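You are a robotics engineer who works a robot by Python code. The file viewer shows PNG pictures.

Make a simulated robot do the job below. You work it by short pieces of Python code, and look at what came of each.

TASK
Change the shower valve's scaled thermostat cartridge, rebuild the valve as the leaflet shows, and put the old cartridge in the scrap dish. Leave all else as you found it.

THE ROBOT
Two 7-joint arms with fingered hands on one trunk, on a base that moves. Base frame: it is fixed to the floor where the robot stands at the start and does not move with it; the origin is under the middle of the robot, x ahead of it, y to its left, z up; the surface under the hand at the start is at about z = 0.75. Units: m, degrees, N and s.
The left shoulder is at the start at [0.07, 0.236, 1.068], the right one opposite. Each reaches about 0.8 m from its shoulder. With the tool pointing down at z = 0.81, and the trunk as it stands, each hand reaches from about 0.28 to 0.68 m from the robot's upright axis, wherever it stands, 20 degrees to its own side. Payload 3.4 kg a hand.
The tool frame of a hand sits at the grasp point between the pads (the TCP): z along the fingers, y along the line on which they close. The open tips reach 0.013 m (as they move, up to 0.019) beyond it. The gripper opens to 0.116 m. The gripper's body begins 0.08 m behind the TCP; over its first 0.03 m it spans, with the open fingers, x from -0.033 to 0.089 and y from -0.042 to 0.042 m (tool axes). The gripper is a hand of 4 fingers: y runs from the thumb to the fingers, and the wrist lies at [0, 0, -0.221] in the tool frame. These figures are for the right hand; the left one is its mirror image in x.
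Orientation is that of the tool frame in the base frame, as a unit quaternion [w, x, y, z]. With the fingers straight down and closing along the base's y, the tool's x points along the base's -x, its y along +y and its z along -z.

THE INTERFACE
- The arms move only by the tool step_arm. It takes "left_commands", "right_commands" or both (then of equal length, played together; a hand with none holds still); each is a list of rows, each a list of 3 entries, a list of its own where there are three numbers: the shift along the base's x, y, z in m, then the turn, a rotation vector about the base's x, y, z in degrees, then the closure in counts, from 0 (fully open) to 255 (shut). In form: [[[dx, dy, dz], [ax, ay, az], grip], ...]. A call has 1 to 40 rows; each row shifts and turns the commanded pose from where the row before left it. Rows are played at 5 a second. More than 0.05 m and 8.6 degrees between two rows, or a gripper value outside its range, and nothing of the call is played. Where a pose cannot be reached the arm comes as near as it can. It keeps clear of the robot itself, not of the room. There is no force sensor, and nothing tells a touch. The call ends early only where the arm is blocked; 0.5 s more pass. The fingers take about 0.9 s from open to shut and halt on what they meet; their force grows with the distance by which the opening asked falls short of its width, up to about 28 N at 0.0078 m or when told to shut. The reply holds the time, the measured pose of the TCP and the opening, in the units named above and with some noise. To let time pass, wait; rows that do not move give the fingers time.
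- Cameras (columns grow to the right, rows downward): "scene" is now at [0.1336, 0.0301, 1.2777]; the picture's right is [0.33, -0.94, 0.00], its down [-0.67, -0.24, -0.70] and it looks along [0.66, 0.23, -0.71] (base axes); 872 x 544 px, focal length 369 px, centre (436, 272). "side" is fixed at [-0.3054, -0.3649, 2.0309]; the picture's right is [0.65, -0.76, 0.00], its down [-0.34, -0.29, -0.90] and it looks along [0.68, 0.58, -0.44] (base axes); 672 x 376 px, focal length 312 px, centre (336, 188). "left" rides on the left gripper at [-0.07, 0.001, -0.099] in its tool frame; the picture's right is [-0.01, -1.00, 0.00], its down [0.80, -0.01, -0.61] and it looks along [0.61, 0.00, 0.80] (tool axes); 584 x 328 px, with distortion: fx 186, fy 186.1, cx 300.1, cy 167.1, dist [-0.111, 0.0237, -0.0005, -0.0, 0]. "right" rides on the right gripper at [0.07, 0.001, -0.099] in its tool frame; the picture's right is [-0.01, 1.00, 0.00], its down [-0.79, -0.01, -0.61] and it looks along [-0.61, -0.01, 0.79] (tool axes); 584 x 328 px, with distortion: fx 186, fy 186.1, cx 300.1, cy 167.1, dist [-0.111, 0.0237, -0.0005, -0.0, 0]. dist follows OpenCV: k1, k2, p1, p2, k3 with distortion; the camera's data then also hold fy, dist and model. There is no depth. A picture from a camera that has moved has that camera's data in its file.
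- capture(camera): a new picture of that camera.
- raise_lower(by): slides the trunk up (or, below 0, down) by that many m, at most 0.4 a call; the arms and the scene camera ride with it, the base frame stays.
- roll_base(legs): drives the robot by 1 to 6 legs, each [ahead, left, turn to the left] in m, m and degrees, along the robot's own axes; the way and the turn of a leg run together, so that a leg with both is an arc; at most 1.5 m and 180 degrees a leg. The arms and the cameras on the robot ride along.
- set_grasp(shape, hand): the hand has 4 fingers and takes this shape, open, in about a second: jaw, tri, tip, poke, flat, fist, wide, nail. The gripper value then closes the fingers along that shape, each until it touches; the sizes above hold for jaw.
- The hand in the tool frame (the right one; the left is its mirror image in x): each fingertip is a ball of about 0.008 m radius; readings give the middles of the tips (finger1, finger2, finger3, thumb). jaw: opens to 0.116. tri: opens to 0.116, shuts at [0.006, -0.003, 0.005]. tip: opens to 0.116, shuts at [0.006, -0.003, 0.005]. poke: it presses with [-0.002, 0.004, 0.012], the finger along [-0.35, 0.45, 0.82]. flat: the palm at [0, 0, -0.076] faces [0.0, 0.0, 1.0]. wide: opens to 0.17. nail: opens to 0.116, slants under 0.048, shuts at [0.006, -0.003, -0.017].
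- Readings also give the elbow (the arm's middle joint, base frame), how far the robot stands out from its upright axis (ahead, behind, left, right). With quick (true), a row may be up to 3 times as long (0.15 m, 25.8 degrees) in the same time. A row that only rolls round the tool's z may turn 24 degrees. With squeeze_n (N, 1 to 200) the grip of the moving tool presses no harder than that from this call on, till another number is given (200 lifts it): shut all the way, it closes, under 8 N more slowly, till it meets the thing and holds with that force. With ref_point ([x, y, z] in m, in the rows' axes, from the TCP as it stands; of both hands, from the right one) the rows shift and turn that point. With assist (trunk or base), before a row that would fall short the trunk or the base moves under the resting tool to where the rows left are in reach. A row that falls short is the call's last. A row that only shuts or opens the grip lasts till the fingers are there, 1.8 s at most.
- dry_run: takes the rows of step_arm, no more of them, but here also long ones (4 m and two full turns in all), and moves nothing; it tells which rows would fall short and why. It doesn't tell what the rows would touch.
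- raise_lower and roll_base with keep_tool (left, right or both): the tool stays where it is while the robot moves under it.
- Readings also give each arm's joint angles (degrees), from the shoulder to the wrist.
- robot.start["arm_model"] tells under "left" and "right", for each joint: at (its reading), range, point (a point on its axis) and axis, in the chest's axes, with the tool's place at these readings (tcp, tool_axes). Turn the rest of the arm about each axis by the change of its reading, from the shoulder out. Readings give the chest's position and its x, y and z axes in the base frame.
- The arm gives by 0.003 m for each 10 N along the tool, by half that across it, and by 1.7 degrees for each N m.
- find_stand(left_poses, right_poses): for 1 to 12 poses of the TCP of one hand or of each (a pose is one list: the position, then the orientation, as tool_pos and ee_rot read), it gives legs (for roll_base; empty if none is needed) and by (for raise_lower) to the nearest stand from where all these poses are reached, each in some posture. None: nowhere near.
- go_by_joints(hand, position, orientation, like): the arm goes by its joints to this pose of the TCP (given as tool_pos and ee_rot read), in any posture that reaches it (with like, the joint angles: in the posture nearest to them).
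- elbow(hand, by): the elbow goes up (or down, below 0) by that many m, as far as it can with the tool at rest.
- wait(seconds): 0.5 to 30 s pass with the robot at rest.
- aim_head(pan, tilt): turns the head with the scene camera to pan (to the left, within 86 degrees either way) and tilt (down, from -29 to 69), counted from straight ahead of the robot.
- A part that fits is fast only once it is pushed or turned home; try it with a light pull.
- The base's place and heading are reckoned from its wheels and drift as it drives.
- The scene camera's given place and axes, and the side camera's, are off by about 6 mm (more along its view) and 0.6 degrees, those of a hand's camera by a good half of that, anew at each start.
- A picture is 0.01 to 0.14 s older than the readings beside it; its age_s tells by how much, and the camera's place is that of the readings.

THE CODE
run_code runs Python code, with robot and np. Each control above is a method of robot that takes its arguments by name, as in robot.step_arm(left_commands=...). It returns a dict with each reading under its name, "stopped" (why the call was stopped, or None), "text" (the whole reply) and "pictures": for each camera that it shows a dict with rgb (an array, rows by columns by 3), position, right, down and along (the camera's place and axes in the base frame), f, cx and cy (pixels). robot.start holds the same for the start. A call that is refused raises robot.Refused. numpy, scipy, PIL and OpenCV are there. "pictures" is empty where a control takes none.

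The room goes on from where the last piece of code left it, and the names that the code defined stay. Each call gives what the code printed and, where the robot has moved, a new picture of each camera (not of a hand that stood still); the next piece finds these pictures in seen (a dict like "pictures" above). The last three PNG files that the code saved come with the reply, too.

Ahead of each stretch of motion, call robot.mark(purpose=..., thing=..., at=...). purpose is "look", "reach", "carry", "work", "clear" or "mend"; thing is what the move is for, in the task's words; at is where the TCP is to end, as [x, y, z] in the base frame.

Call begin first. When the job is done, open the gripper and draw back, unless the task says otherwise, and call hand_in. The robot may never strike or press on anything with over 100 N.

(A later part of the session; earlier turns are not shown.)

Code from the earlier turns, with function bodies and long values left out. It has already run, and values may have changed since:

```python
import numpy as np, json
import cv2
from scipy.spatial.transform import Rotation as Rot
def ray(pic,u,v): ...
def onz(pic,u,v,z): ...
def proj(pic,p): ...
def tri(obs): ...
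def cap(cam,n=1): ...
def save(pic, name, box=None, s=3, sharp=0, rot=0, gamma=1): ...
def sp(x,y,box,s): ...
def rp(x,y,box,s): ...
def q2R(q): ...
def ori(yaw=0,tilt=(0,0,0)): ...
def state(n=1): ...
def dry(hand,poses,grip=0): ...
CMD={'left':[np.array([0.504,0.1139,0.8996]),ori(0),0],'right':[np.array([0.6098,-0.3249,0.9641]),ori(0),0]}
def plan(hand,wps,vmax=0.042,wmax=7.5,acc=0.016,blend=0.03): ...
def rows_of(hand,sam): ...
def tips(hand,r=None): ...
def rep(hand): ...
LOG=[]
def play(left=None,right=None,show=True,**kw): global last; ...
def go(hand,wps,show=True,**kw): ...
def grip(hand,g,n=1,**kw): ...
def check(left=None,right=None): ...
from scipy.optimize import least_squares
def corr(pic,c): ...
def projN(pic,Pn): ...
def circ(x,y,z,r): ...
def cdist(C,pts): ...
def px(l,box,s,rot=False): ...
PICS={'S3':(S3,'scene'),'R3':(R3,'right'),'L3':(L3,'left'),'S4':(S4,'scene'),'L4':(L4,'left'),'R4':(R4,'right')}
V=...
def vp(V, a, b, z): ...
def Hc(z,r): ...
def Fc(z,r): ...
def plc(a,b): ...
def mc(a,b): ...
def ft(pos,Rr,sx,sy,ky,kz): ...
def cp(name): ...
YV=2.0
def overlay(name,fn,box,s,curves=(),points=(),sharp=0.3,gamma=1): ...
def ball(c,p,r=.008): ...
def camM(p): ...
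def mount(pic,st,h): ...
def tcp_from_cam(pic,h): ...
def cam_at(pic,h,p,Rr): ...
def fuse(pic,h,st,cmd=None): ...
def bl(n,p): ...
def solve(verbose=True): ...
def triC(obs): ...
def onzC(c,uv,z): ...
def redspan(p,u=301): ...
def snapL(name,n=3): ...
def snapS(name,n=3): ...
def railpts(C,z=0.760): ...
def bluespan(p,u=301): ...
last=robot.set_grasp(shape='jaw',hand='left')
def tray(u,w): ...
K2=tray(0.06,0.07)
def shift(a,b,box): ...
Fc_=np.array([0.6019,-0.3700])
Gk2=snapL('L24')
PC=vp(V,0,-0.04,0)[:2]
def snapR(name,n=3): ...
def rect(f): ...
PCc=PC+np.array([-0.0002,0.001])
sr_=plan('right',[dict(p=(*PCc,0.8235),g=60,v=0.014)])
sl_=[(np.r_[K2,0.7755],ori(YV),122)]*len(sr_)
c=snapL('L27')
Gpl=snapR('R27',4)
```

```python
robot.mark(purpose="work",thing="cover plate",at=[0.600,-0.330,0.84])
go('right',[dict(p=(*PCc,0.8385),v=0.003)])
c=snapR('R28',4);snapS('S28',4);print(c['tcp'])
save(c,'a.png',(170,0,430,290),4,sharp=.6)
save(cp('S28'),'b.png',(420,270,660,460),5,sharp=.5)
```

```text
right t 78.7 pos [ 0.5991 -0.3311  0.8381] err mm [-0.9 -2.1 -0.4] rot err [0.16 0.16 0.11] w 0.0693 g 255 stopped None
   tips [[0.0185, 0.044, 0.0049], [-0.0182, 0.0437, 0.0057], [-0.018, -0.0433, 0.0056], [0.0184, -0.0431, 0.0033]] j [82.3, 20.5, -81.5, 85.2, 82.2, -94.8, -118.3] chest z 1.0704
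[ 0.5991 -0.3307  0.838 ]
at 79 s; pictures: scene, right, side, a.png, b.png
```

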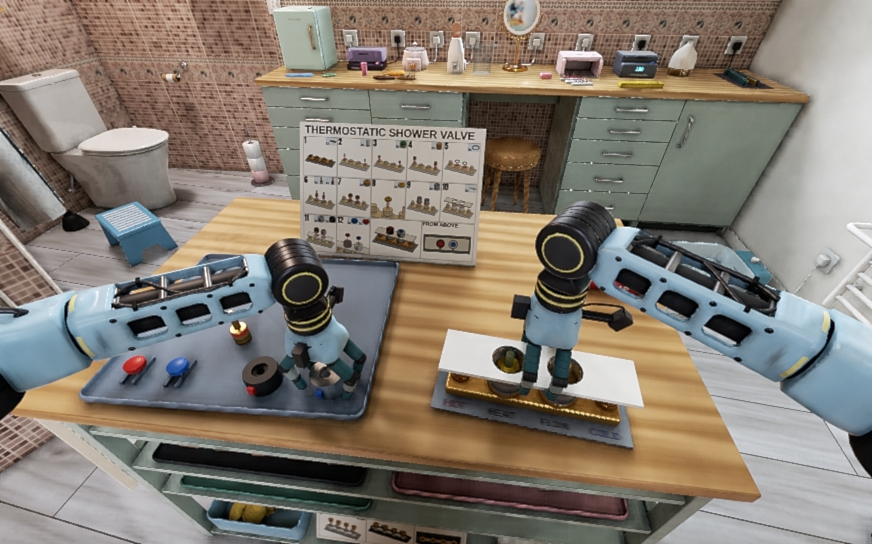

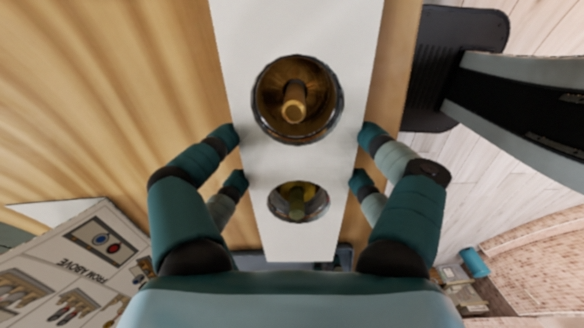

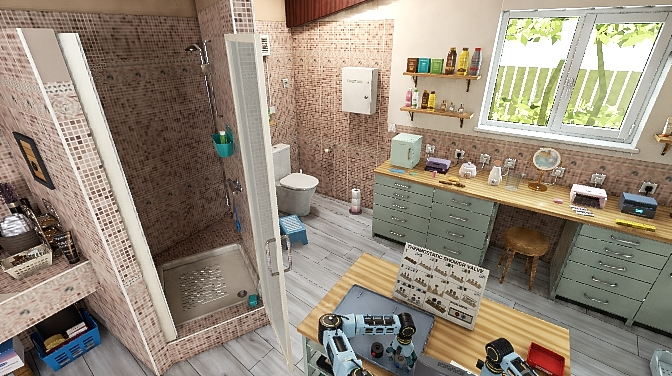

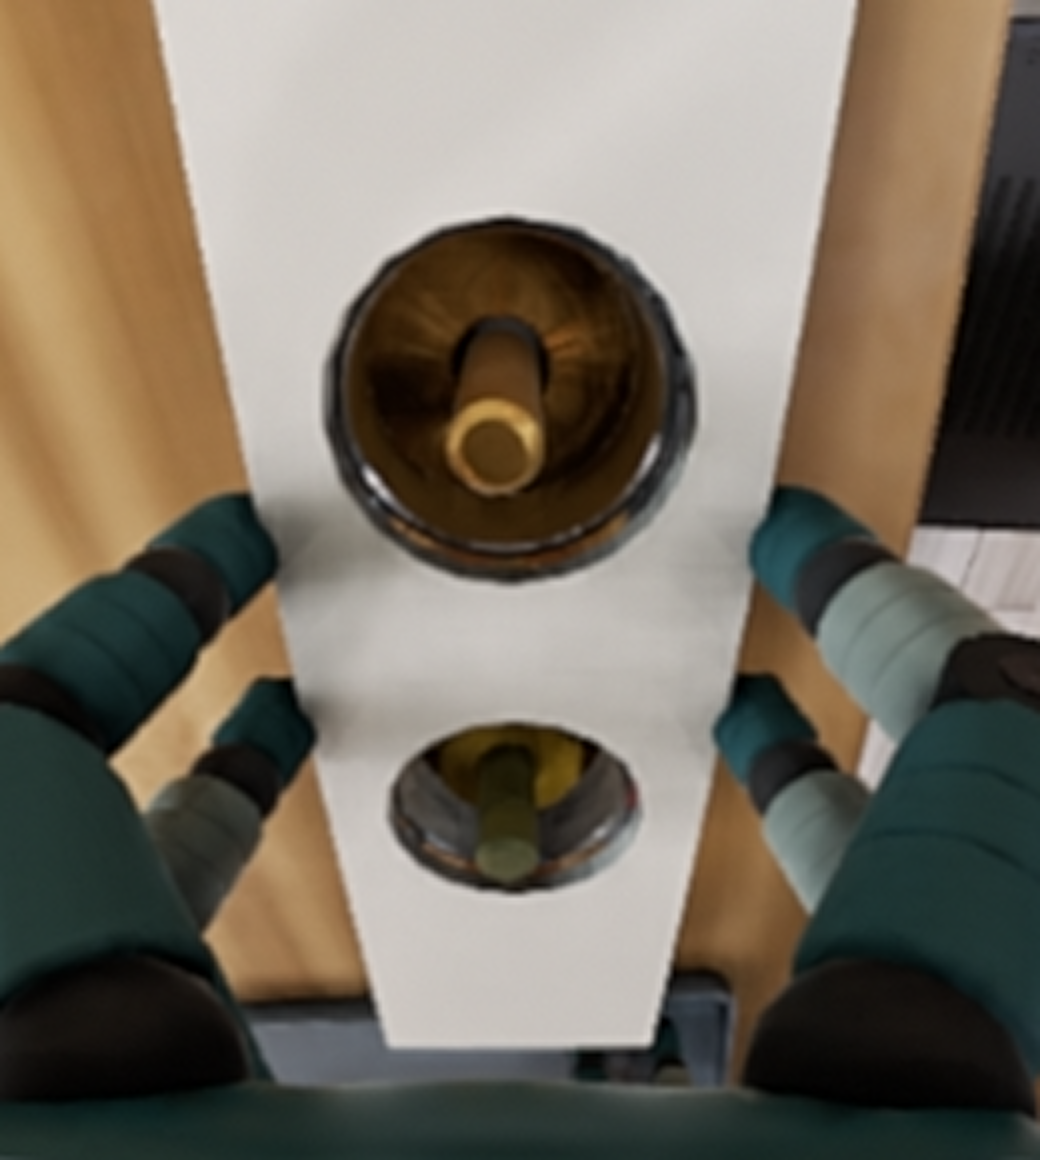

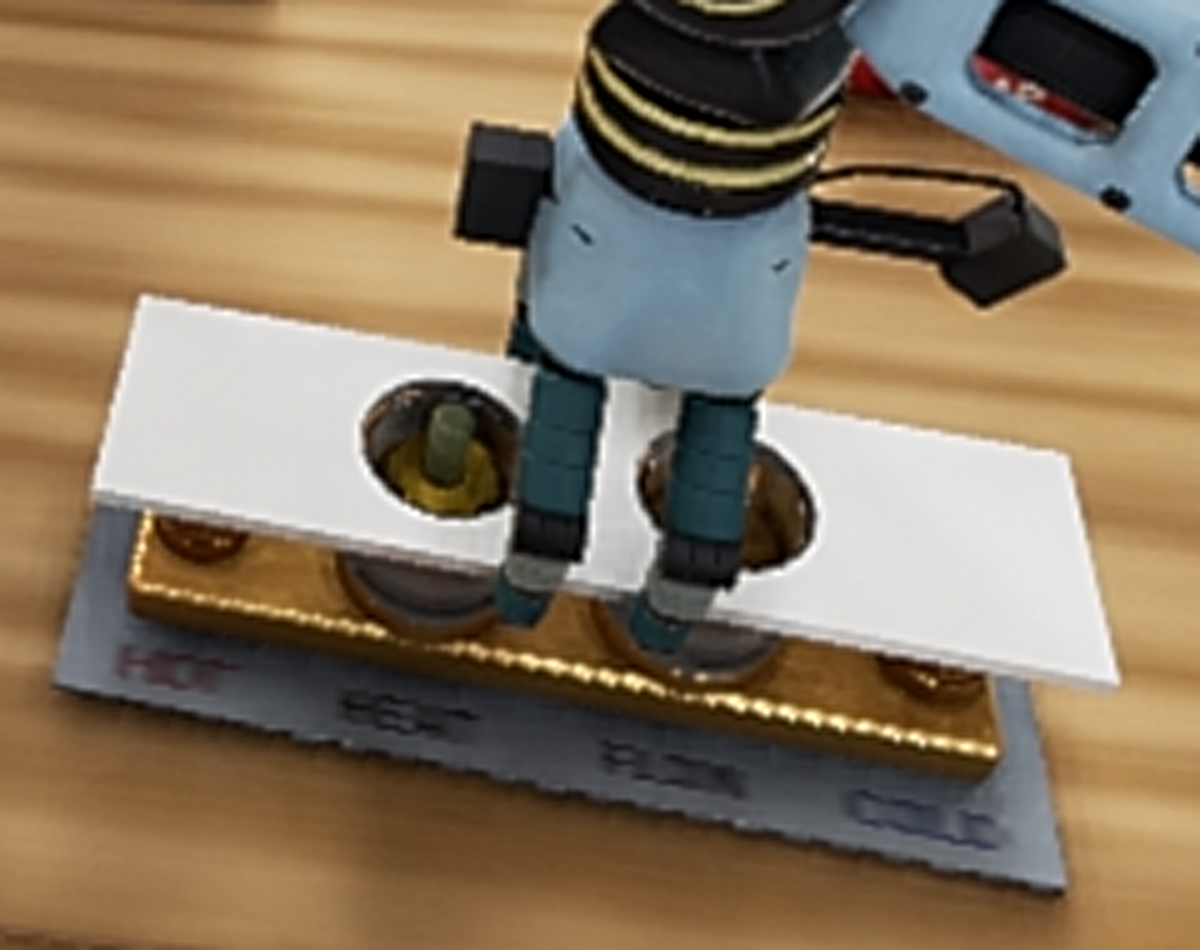

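```python
robot.mark(purpose="carry",thing="cover plate",at=[0.62,-0.56,0.885])
sr_=plan('right',[dict(p=(*PCc,0.868),v=0.012,b=0.002),dict(p=(*PCc,0.888),b=0.012),dict(p=(0.62,-0.56,0.888),R=ori(80))],acc=0.012)
sl_=plan('left',[dict(p=(*K2,0.85),b=0.03,v=0.025),dict(p=(0.585,-0.20,0.875),g=130)],acc=0.012)
sl_=[tuple(CMD['left'])]*max(0,len(sr_)-len(sl_)+2)+sl_
print(len(sl_),len(sr_))
play(left=sl_,right=sr_)
c=snapL('L29',4);snapS('S29',6);snapR('R29',3)
save(c,'a.png',(260,30,560,200),5,sharp=.3)
save(cp('S29'),'b.png',(420,310,650,460),6,sharp=.6)
```

```text
14 12
left t 82.6 pos [ 0.5843 -0.2027  0.8758] err mm [-0.7 -2.7  0.8] rot err [0.   0.   0.06] w 0.0567 g 130 stopped None
   tips [[-0.0182, 0.0357, 0.0046], [0.0193, 0.0378, 0.0046], [0.0193, -0.0357, 0.0052], [-0.0189, -0.0356, 0.0047]] j [81.2, 28.2, -74.4, 93.8, 82.7, -101.7, 155.7] chest z 1.0719
right t 82.6 pos [ 0.6202 -0.5614  0.89  ] err mm [ 0.2 -1.4  2. ] rot err [-0.09 -0.07  0.02] w 0.069 g 255 stopped None
   tips [[0.0185, 0.044, 0.0049], [-0.0182, 0.0437, 0.0057], [-0.018, -0.0433, 0.0056], [0.0201, -0.0421, 0.0037]] j [84.3, 52.1, -75.2, 90.7, 86.4, -100.2, -132.3] chest z 1.0719
at 83 s; pictures: scene, right, left, side, a.png, b.png
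```

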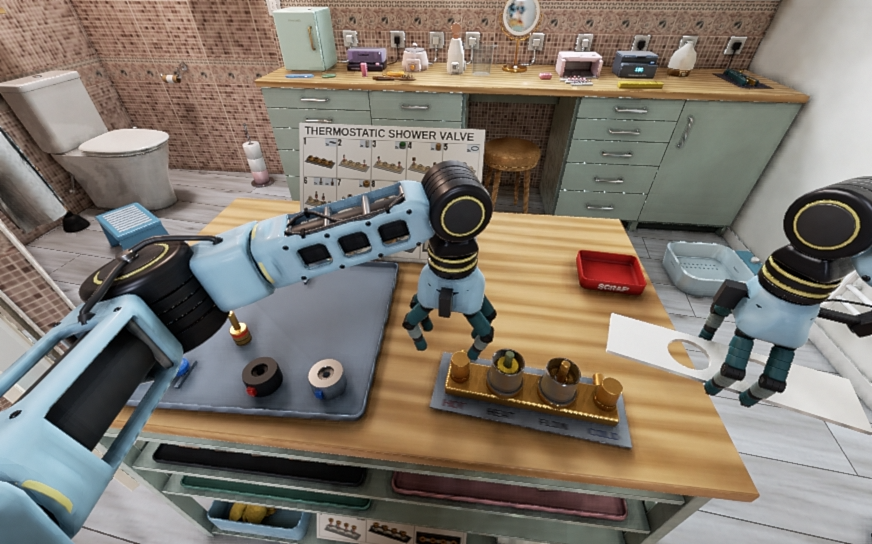

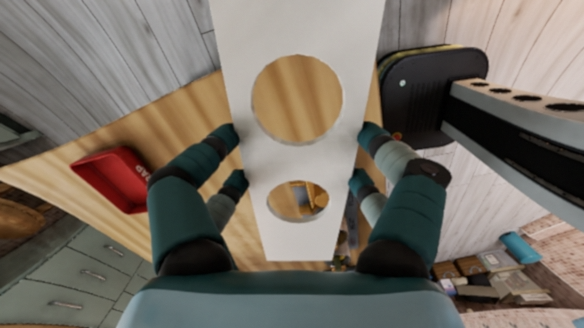

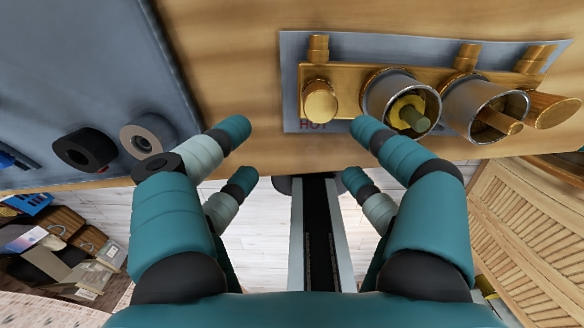

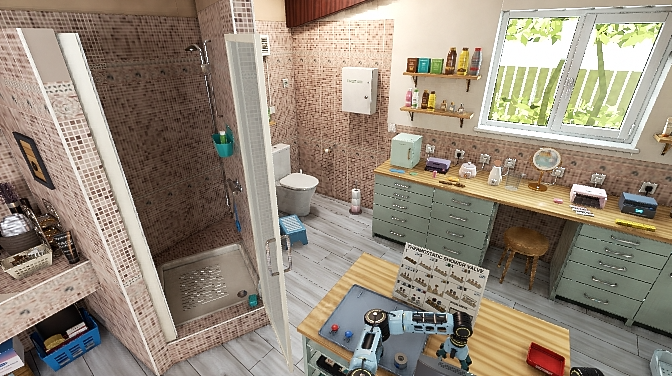

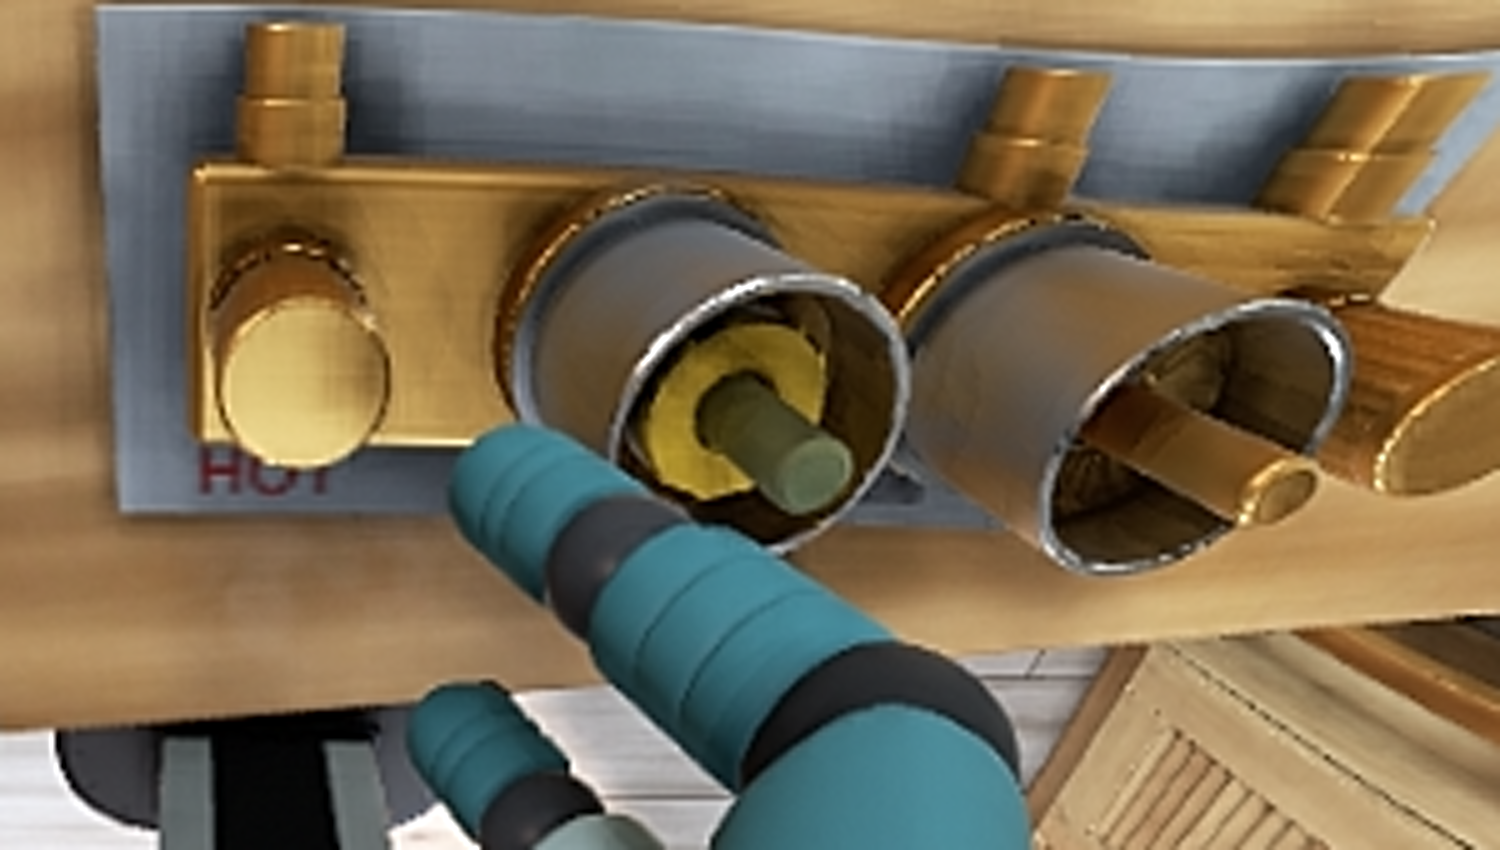

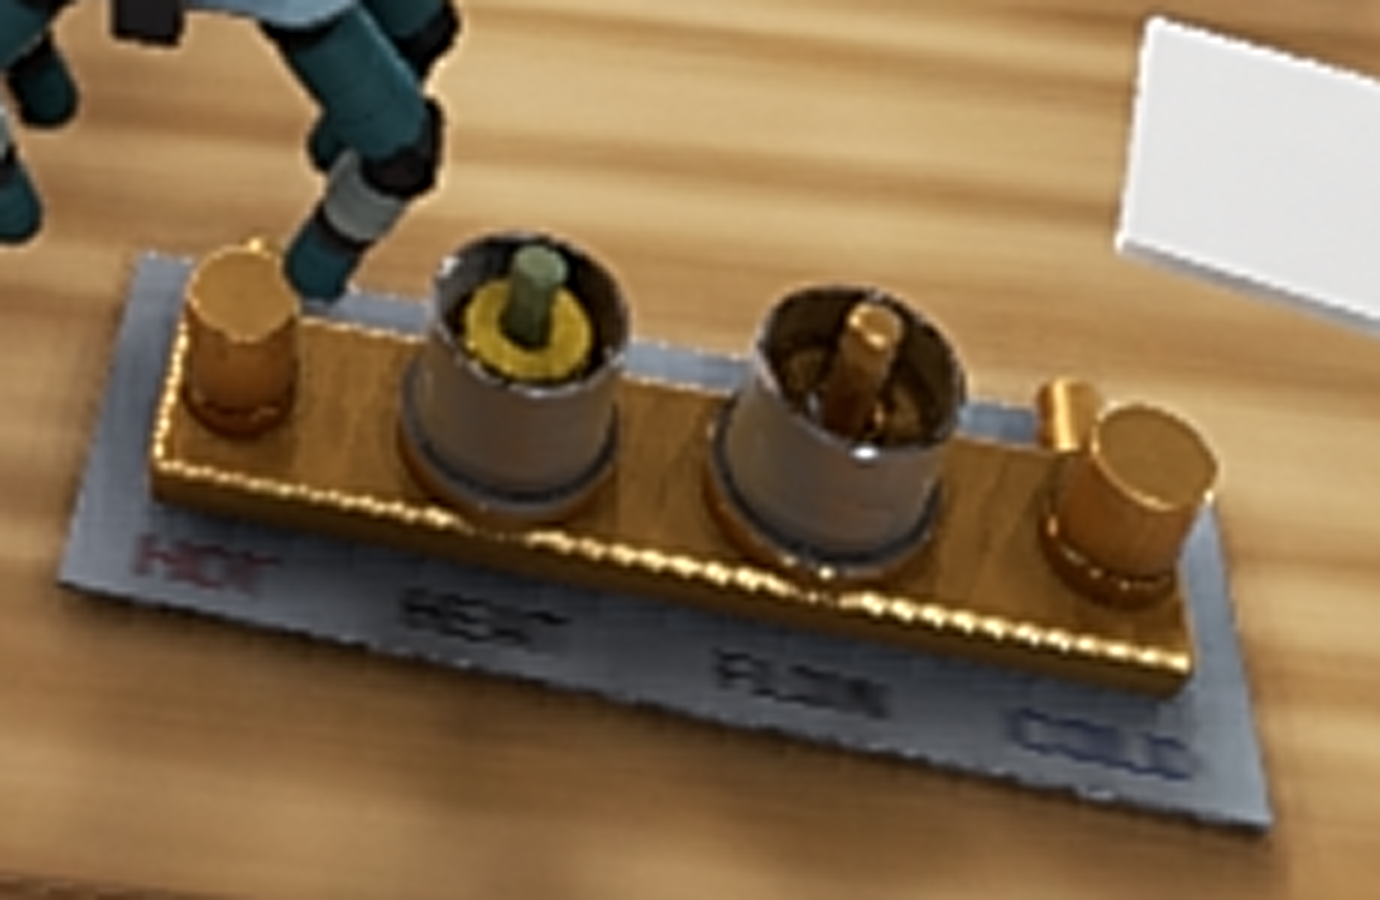

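```python
def fitc(obs,x0,free='xyzr'):
    x0=np.array(x0,float);idx=[i for i,k in enumerate('xyzr') if k in free]
    def res(v):
        x=x0.copy();x[idx]=v
        return np.concatenate([cdist(projN(c,circ(*x)),uv) for c,uv in obs])
    s=least_squares(res,x0[idx],x_scale=0.001);x=x0.copy();x[idx]=s.x
    return x,round(float(np.sqrt(np.mean(s.fun**2))),2)
cl,cs=cp('L29'),cp('S29');bl_=(260,30,560,200);bs=(420,310,650,460)
pl=lambda l:(cl,px(l,bl_,5));ps=lambda l:(cs,px(l,bs,6))
hx,hy=V['hx'],V['hy']
print('sleeve top',fitc([pl([(610,440),(635,365),(700,300),(790,272),(865,290),(910,370),(885,465),(830,525)]),ps([(433,295),(465,247),(520,230),(595,262),(631,335),(600,385),(545,400),(470,372)])],(hx,hy,.828,.024)))
print('F sleeve top',fitc([pl([(1037,510),(1060,430),(1130,360),(1210,313),(1290,297),(1352,350),(1320,450),(1230,535),(1110,576)]),ps([(753,345),(790,295),(850,283),(935,325),(969,400),(940,445),(880,462),(790,425)])],(.6016,-.37,.828,.024)))
print('stem top',fitc([pl([(778,480),(795,448),(825,436),(853,465),(838,502),(803,515)]),ps([(512,265),(540,244),(568,268),(540,290)])],(hx,hy,.85,.006)))
print('ring top',fitc([pl([(642,430),(665,375),(715,335),(770,324),(815,345),(827,385),(700,498),(660,475)]),ps([(465,320),(485,288),(575,300),(593,340),(570,370),(530,376),(485,358)])],(hx,hy,.82,.015)))
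print('inlet cap',fitc([pl([(220,380),(245,320),(300,298),(365,325),(390,385),(365,445),(305,468),(245,445)]),ps([(186,290),(210,258),(245,248),(285,265),(298,300),(275,330),(240,339),(200,322)])],(.596,-.225,.82,.015)))
print('flange',fitc([pl([(513,360),(535,290),(590,228),(660,194)]),ps([(402,410),(425,470),(470,505),(520,515),(580,490),(615,440)])],(hx,hy,.785,.027),'zr'))
print('boss',fitc([pl([(502,330),(540,250),(600,200),(670,183),(730,195)]),ps([(400,440),(430,490),(580,505)])],(hx,hy,.78,.03),'zr'))
for n,a,b in [('body FL',(200,443),(158,462))]:
    print(n,triC([(cl,sp(*a,bl_,5)),(cs,sp(*b,bs,6))]))
```

```text
sleeve top (array([ 0.5987, -0.2904,  0.8296,  0.0252]), 0.4)
F sleeve top (array([ 0.6015, -0.3704,  0.8305,  0.0255]), 0.43)
stem top (array([ 0.599 , -0.2903,  0.8476,  0.0063]), 0.45)
ring top (array([ 0.5989, -0.2899,  0.8231,  0.0155]), 0.37)
inlet cap (array([ 0.5966, -0.2174,  0.8163,  0.0145]), 0.38)
flange (array([ 0.5989, -0.2901,  0.7834,  0.0275]), 0.6)
boss (array([ 0.5989, -0.2901,  0.7815,  0.0297]), 0.28)
body FL (array([ 0.5685, -0.2015,  0.7747]), [0.0005388248977163548, 0.0005388248977162989])
at 83 s; pictures: none, as the robot has not moved
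```

```python
V.update(zs=.829,rs=.0251,zst=.848,rst=.006,zr=.823,rr=.0155,zb=.7815,rbo=.0297)
robot.mark(purpose="reach",thing="HEAT sleeve",at=[0.599,-0.290,0.817])
Hc_=np.array([0.5991,-0.2890])
go('left',[dict(p=(*Hc_,0.875),b=0.018),dict(p=(*Hc_,0.817),v=0.014)])
c=snapL('L30');overlay('L30','a.png',(190,50,420,230),5,[Hc('zs','rs')(V),Hc('zst','rst')(V),Hc('zb','rbo')(V)]);print(c['tcp'])
grip('left',255,squeeze_n=10)
Gsl=snapL('L31');save(Gsl,'b.png',(190,50,420,230),5);print(Gsl['tcp'])
robot.mark(purpose="work",thing="HEAT sleeve",at=[0.599,-0.290,0.895])
go('left',[dict(p=(*Hc_,0.825),v=0.003)])
c=snapL('L32');save(c,'c.png',(190,50,420,230),5);print(c['tcp'])
```

```text
left t 85.0 pos [ 0.5986 -0.2903  0.8177] err mm [-0.5 -1.3  0.7] rot err [0.   0.   0.06] w 0.0567 g 130 stopped None
   tips [[-0.0182, 0.0357, 0.0046], [0.0193, 0.0378, 0.0046], [0.0193, -0.0357, 0.0052], [-0.0189, -0.0356, 0.0047]] j [78.0, 11.0, -79.8, 77.4, 76.6, -94.9, 156.7] chest z 1.0738
[ 0.5988 -0.2898  0.8177]
left t 86.7 pos [ 0.5986 -0.2905  0.8173] err mm [-0.5 -1.5  0.3] rot err [0.   0.   0.06] w 0.028 g 255 stopped None
   tips [[-0.0188, 0.0222, 0.0039], [0.0194, 0.0204, 0.0044], [0.0192, -0.0208, 0.004], [-0.0188, -0.0203, 0.0036]] j [78.0, 10.9, -79.8, 77.4, 76.5, -94.9, 156.7] chest z 1.0737
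[ 0.5988 -0.2899  0.8175]
left t 87.7 pos [ 0.5987 -0.2888  0.8247] err mm [-0.4  0.2 -0.3] rot err [0.   0.   0.06] w 0.0281 g 255 stopped None
   tips [[-0.0186, 0.0206, 0.0041], [0.0186, 0.02, 0.0034], [0.0192, -0.0208, 0.004], [-0.0188, -0.0203, 0.0036]] j [78.5, 11.2, -79.2, 77.9, 76.9, -95.6, 156.9] chest z 1.0737
[ 0.5987 -0.2893  0.8252]
at 88 s; pictures: scene, right, left, side, a.png, b.png, c.png
```

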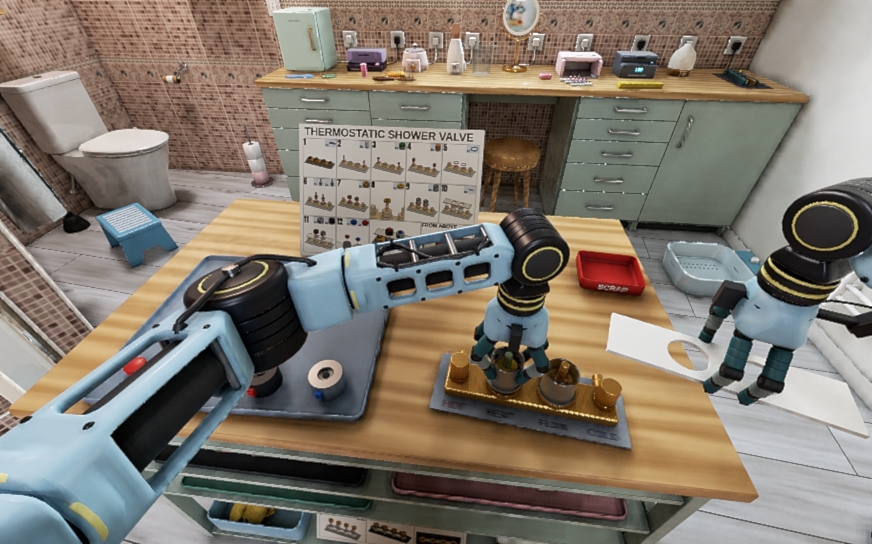

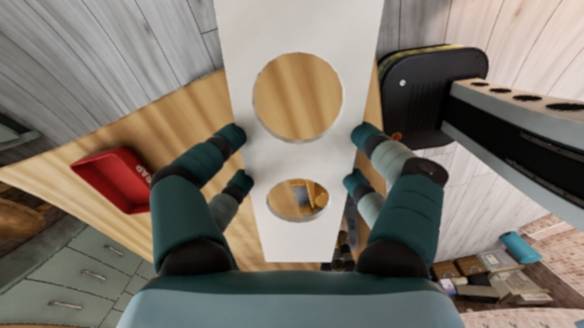

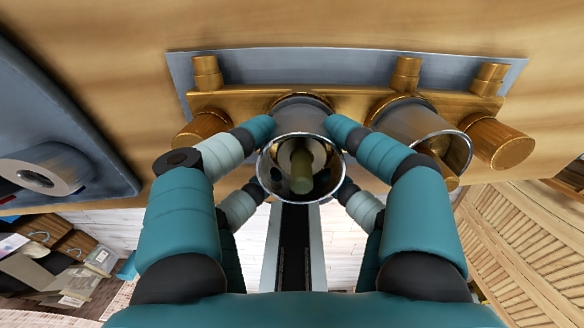

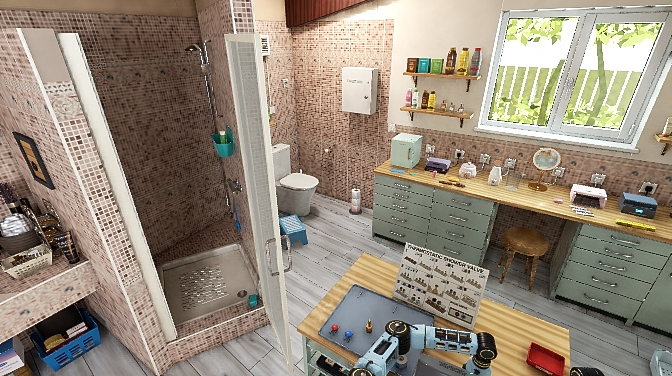

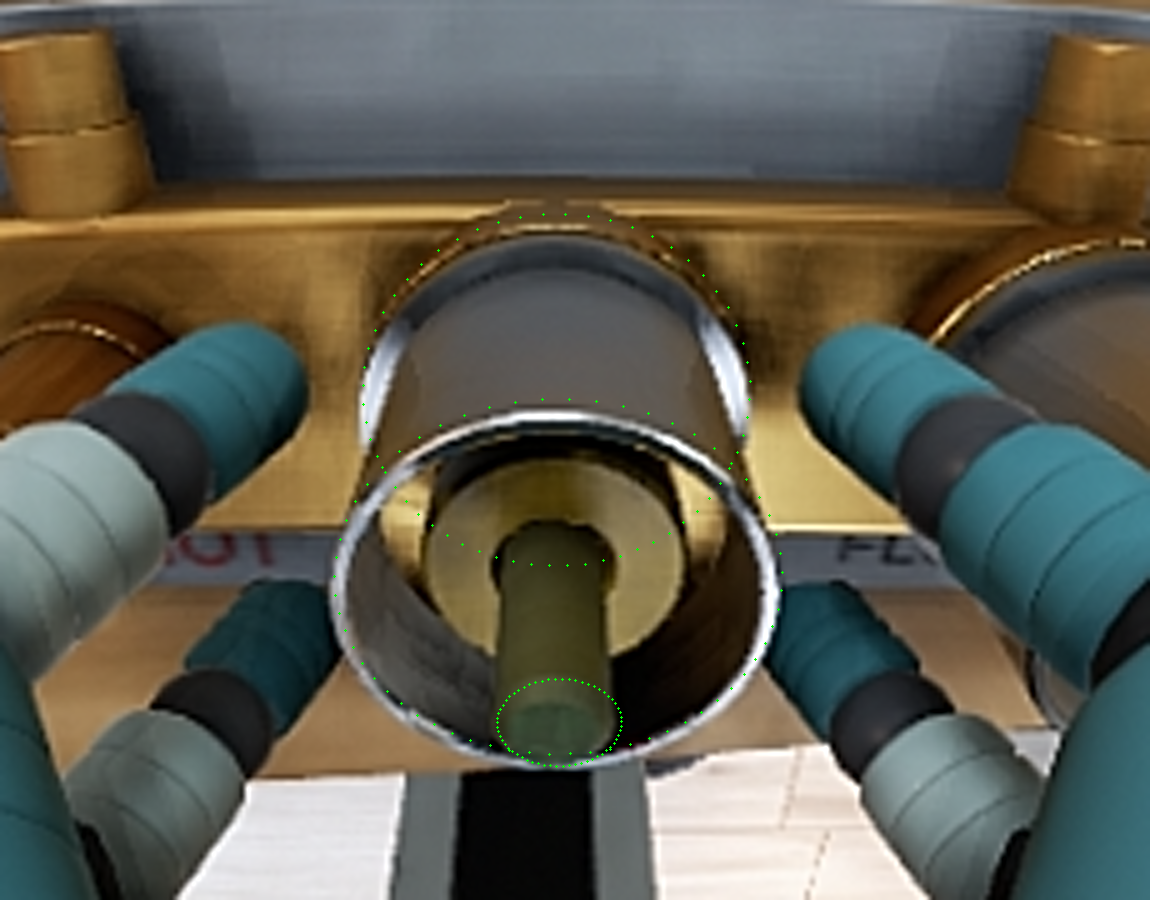

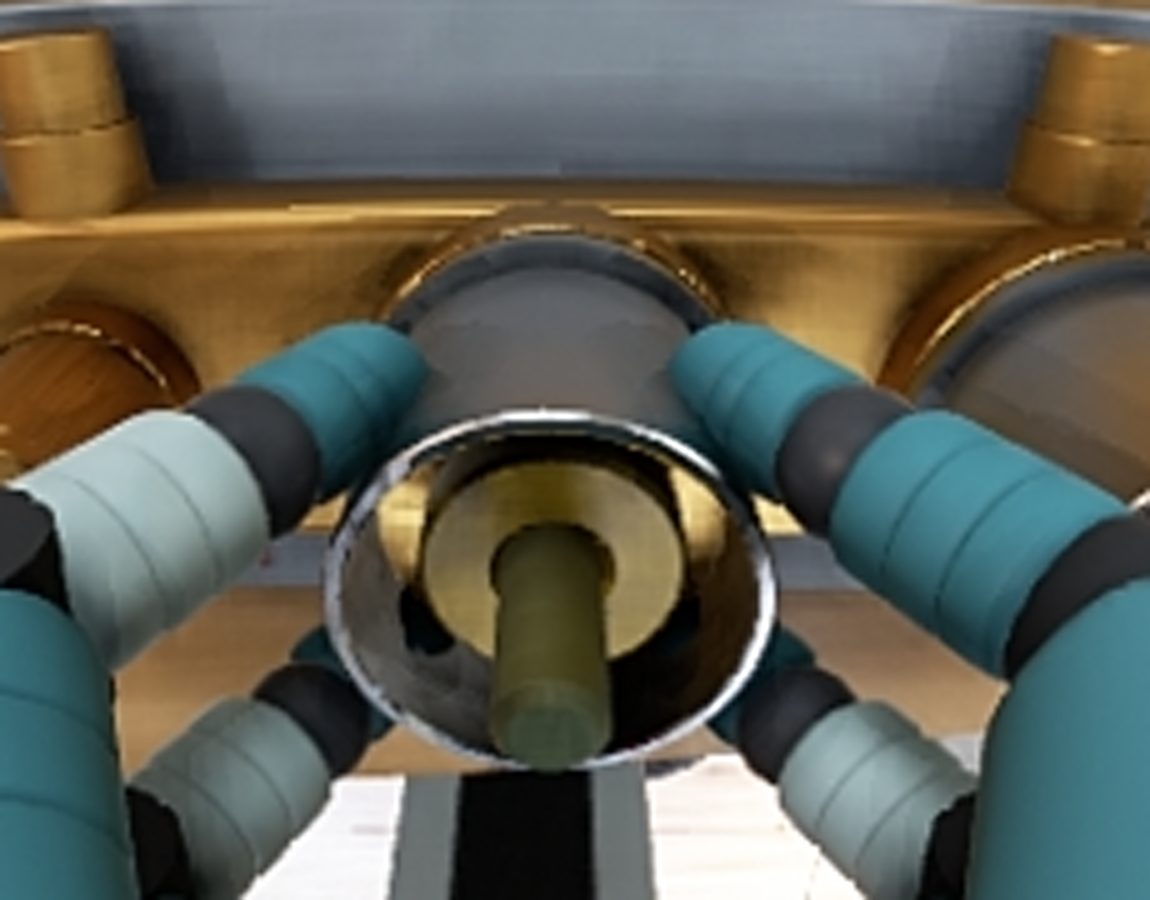

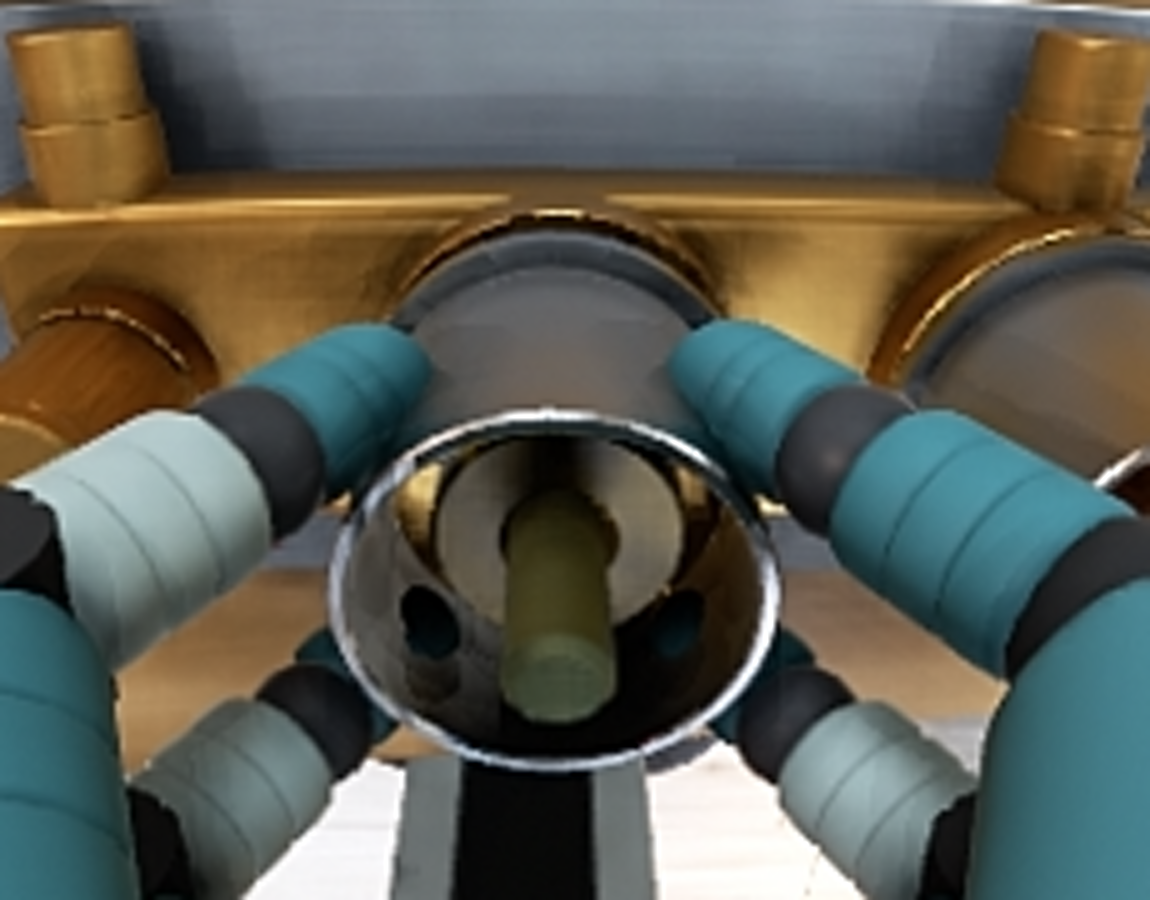

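```python
for l in LOG[-6:]: print(l['clock'],l['right_gripper_width'],l['right_fingertips'])
c=snapR('R32',4)
save(cp('R29'),'a.png',(190,0,410,280),4,sharp=.6);save(c,'b.png',(190,0,410,280),4,sharp=.6)
snapS('S32',4)
a=np.concatenate([cp('S29')['rgb'][290:450,600:872],cp('S32')['rgb'][290:450,600:872]],0);save({'rgb':a},'c.png',None,4,sharp=.5)
```

```text
77.1 0.0693 [[0.0185, 0.044, 0.0049], [-0.0182, 0.0437, 0.0057], [-0.018, -0.0433, 0.0056], [0.0182, -0.0417, 0.0041]]
78.7 0.0693 [[0.0185, 0.044, 0.0049], [-0.0182, 0.0437, 0.0057], [-0.018, -0.0433, 0.0056], [0.0184, -0.0431, 0.0033]]
82.6 0.069 [[0.0185, 0.044, 0.0049], [-0.0182, 0.0437, 0.0057], [-0.018, -0.0433, 0.0056], [0.0201, -0.0421, 0.0037]]
85.0 0.069 [[0.0185, 0.044, 0.0049], [-0.0182, 0.0437, 0.0057], [-0.018, -0.0433, 0.0056], [0.0201, -0.0421, 0.0037]]
86.7 0.0624 [[0.019, 0.041, 0.0052], [-0.0188, 0.0401, 0.0048], [-0.0192, -0.0393, 0.0054], [0.0196, -0.0395, 0.0042]]
87.7 0.0624 [[0.019, 0.041, 0.0052], [-0.0188, 0.0401, 0.0048], [-0.0192, -0.0393, 0.0054], [0.0196, -0.0395, 0.0042]]
at 88 s; pictures: a.png, b.png, c.png
```

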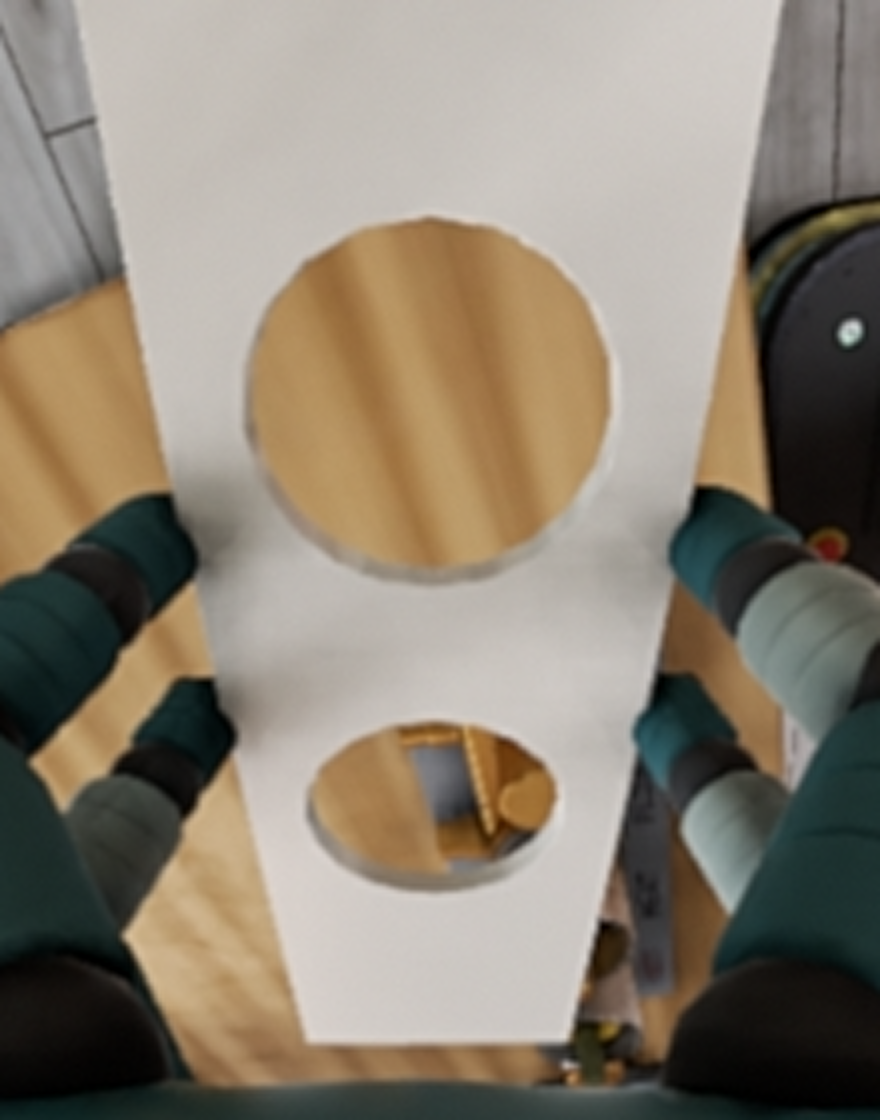

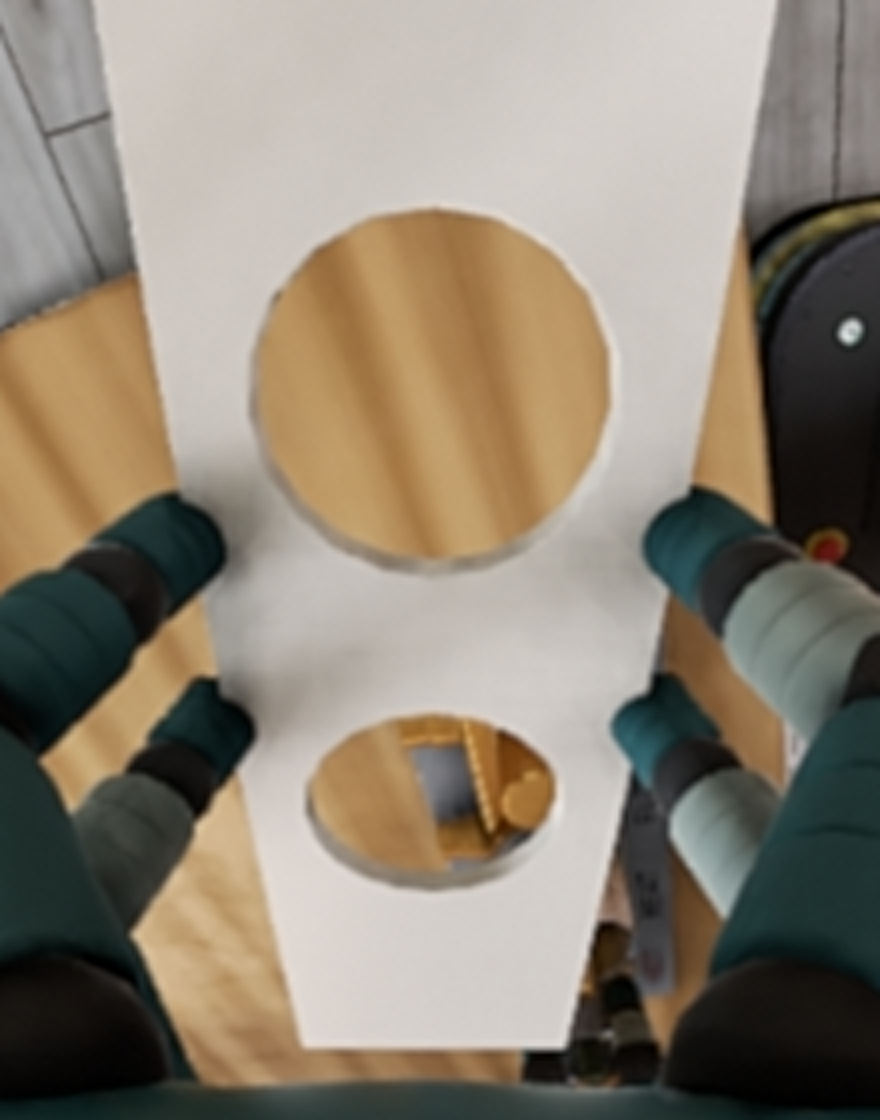

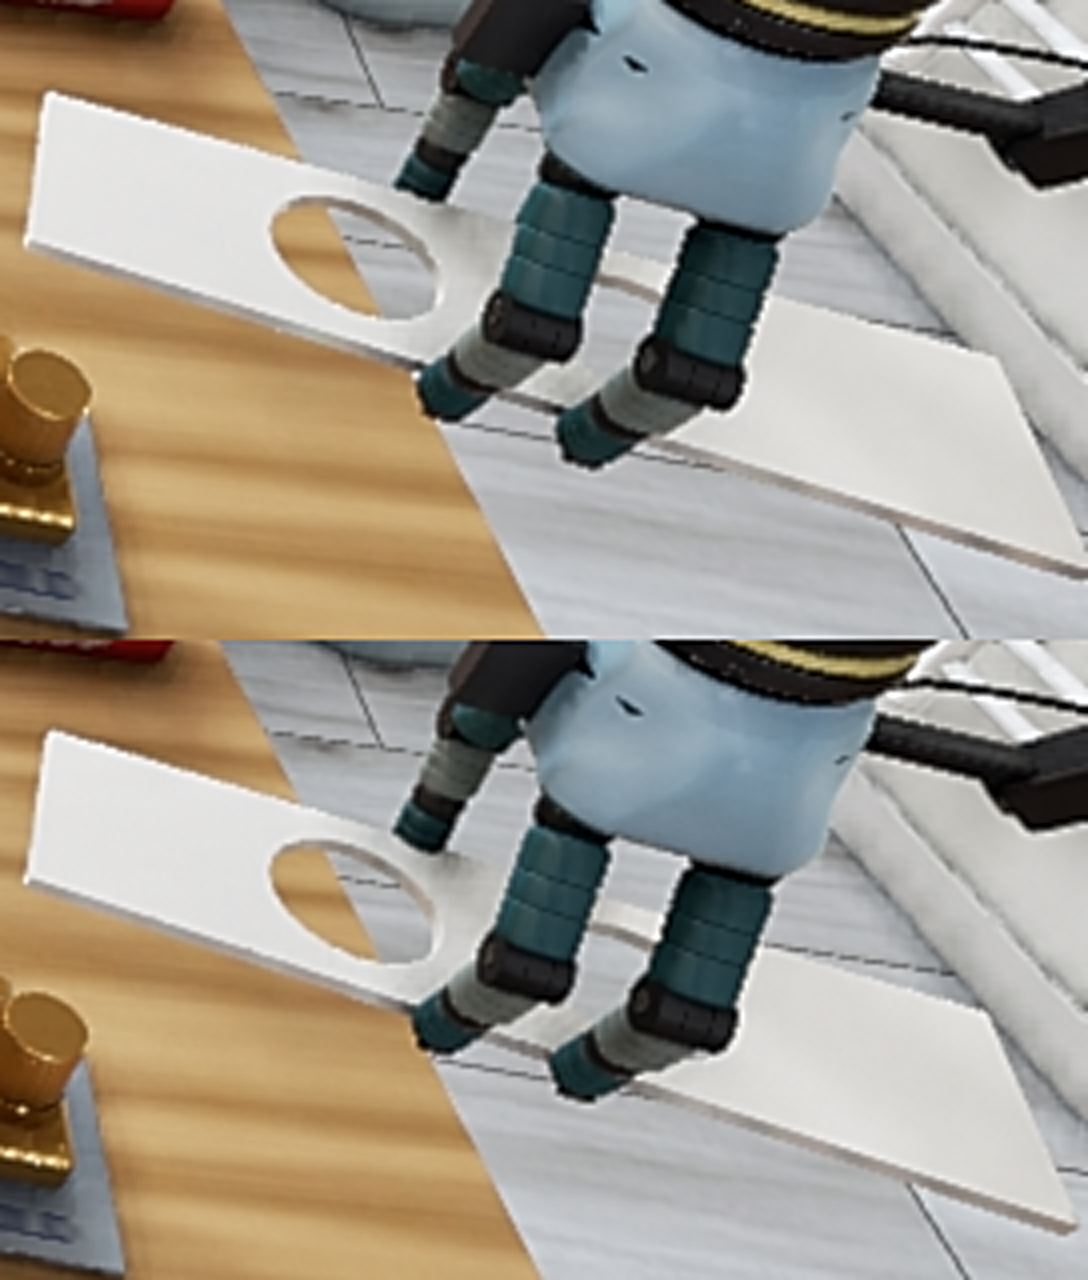

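```python
def edge_pts(img,curve_uv,half=4,sign=0,chan=None,minmag=4):
    """search along normals of a projected curve for the strongest gradient; returns points"""
    g=img.astype(np.float32);out=[];idx=[]
    T_=np.gradient(curve_uv,axis=0);N_=np.stack([T_[:,1],-T_[:,0]],1);N_/=np.linalg.norm(N_,axis=1)[:,None]+1e-9
    ts=np.arange(-half,half+.01,.25)
    for i,(p,n) in enumerate(zip(curve_uv,N_)):
        q=(p+ts[:,None]*n).astype(np.float32)
        if q.min()<1 or q[:,0].max()>g.shape[1]-2 or q[:,1].max()>g.shape[0]-2: continue
        v=cv2.remap(g,q[:,:1].copy(),q[:,1:].copy(),cv2.INTER_CUBIC)[:,0]
        if chan is not None: v=(v@np.array(chan,np.float32))[:,None]
        d=v[4:]-v[:-4];m=np.linalg.norm(d,axis=1) if sign==0 else sign*d.sum(1)
        k=np.argmax(m)
        if m[k]>minmag and 0<k<len(m)-1:
            off=0.5*(m[k-1]-m[k+1])/(m[k-1]-2*m[k]+m[k+1]-1e-9);out.append(p+(ts[k+2]+off*.25)*n);idx.append(i)
    return np.array(out),np.array(idx)
CT={'right':cp('RT'),'left':cp('LT')}
def plate_model(x,rh=.0262):
    Rr=Rot.from_rotvec(x[3:6]);f=lambda P_:x[:3]+Rr.apply(P_)
    L_=lambda a,b,n=25:f(np.linspace(a,b,n))
    th=np.radians(np.linspace(-80,80,25))
    return [L_((.10,.038,0),(.035,.038,0)),L_((.10,-.038,0),(.035,-.038,0)),L_((-.06,.038,0),(-.135,.038,0)),L_((-.06,-.038,0),(-.135,-.038,0)),L_((-.14,-.03,0),(-.14,.03,0)),
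      f(np.stack([.04+rh*np.cos(th),rh*np.sin(th),0*th],1)),f(np.stack([-.04+rh*np.cos(th),rh*np.sin(th),0*th],1))]
def fit_plate(img,x0=None,holes=True):
    x=np.array([0,0,0.001,0,0,0.]) if x0 is None else x0.copy();c=CT['right']
    for it,hf in enumerate((6,3,2)):
        cur=[projN(c,C) for C in plate_model(x)];n=7 if holes else 5
        E=[edge_pts(img,u,hf,chan=(0,0,1))[0] for u in cur[:n]]
        def res(x_):
            cu=[projN(c,C) for C in plate_model(x_)]
            out=[]
            for u,e in zip(cu,E):
                if len(e):
                    u2=np.concatenate([[u[0]+3*(u[0]-u[1])],u,[u[-1]+3*(u[-1]-u[-2])]]);out.append(cdist(u2,e))
            return np.concatenate(out+[[x_[3]/0.03]])
        s=least_squares(res,x,x_scale=0.001,loss='soft_l1',f_scale=.4);x=s.x
    return x,np.median(np.abs(s.fun))
for n in ('R28','R29','R32'):
    x,e=fit_plate(cp(n)['rgb']);print(n,np.round(x[:3]*1000,1),np.round(np.degrees(x[3:]),2),e)
q=dict(CT['right']);q['rgb']=cp('R32')['rgb'];overlay(q,'a.png',(190,0,410,280),4,[np.repeat(C,3,0) for C in plate_model(x)]+[ball(q,np.array(t)) for t in last['right_fingertips']])
print([onzC(cp('S32'),uv,.75) for uv in ((620,220),(757,500))])
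```

```text
R28 [-2.7  0.5  0.3] [ 0.05 -0.24  0.18] 0.1724370496369457
R29 [-2.6  0.5  0.3] [0.05 0.24 0.38] 0.18075670374206362
R32 [-1.8  0.6  1.8] [-0.13 -1.12  0.81] 0.16185616916168094
[array([ 1.2087, -0.5454,  0.75  ]), array([ 0.5214, -0.6345,  0.75  ])]
at 88 s; pictures: a.png
```

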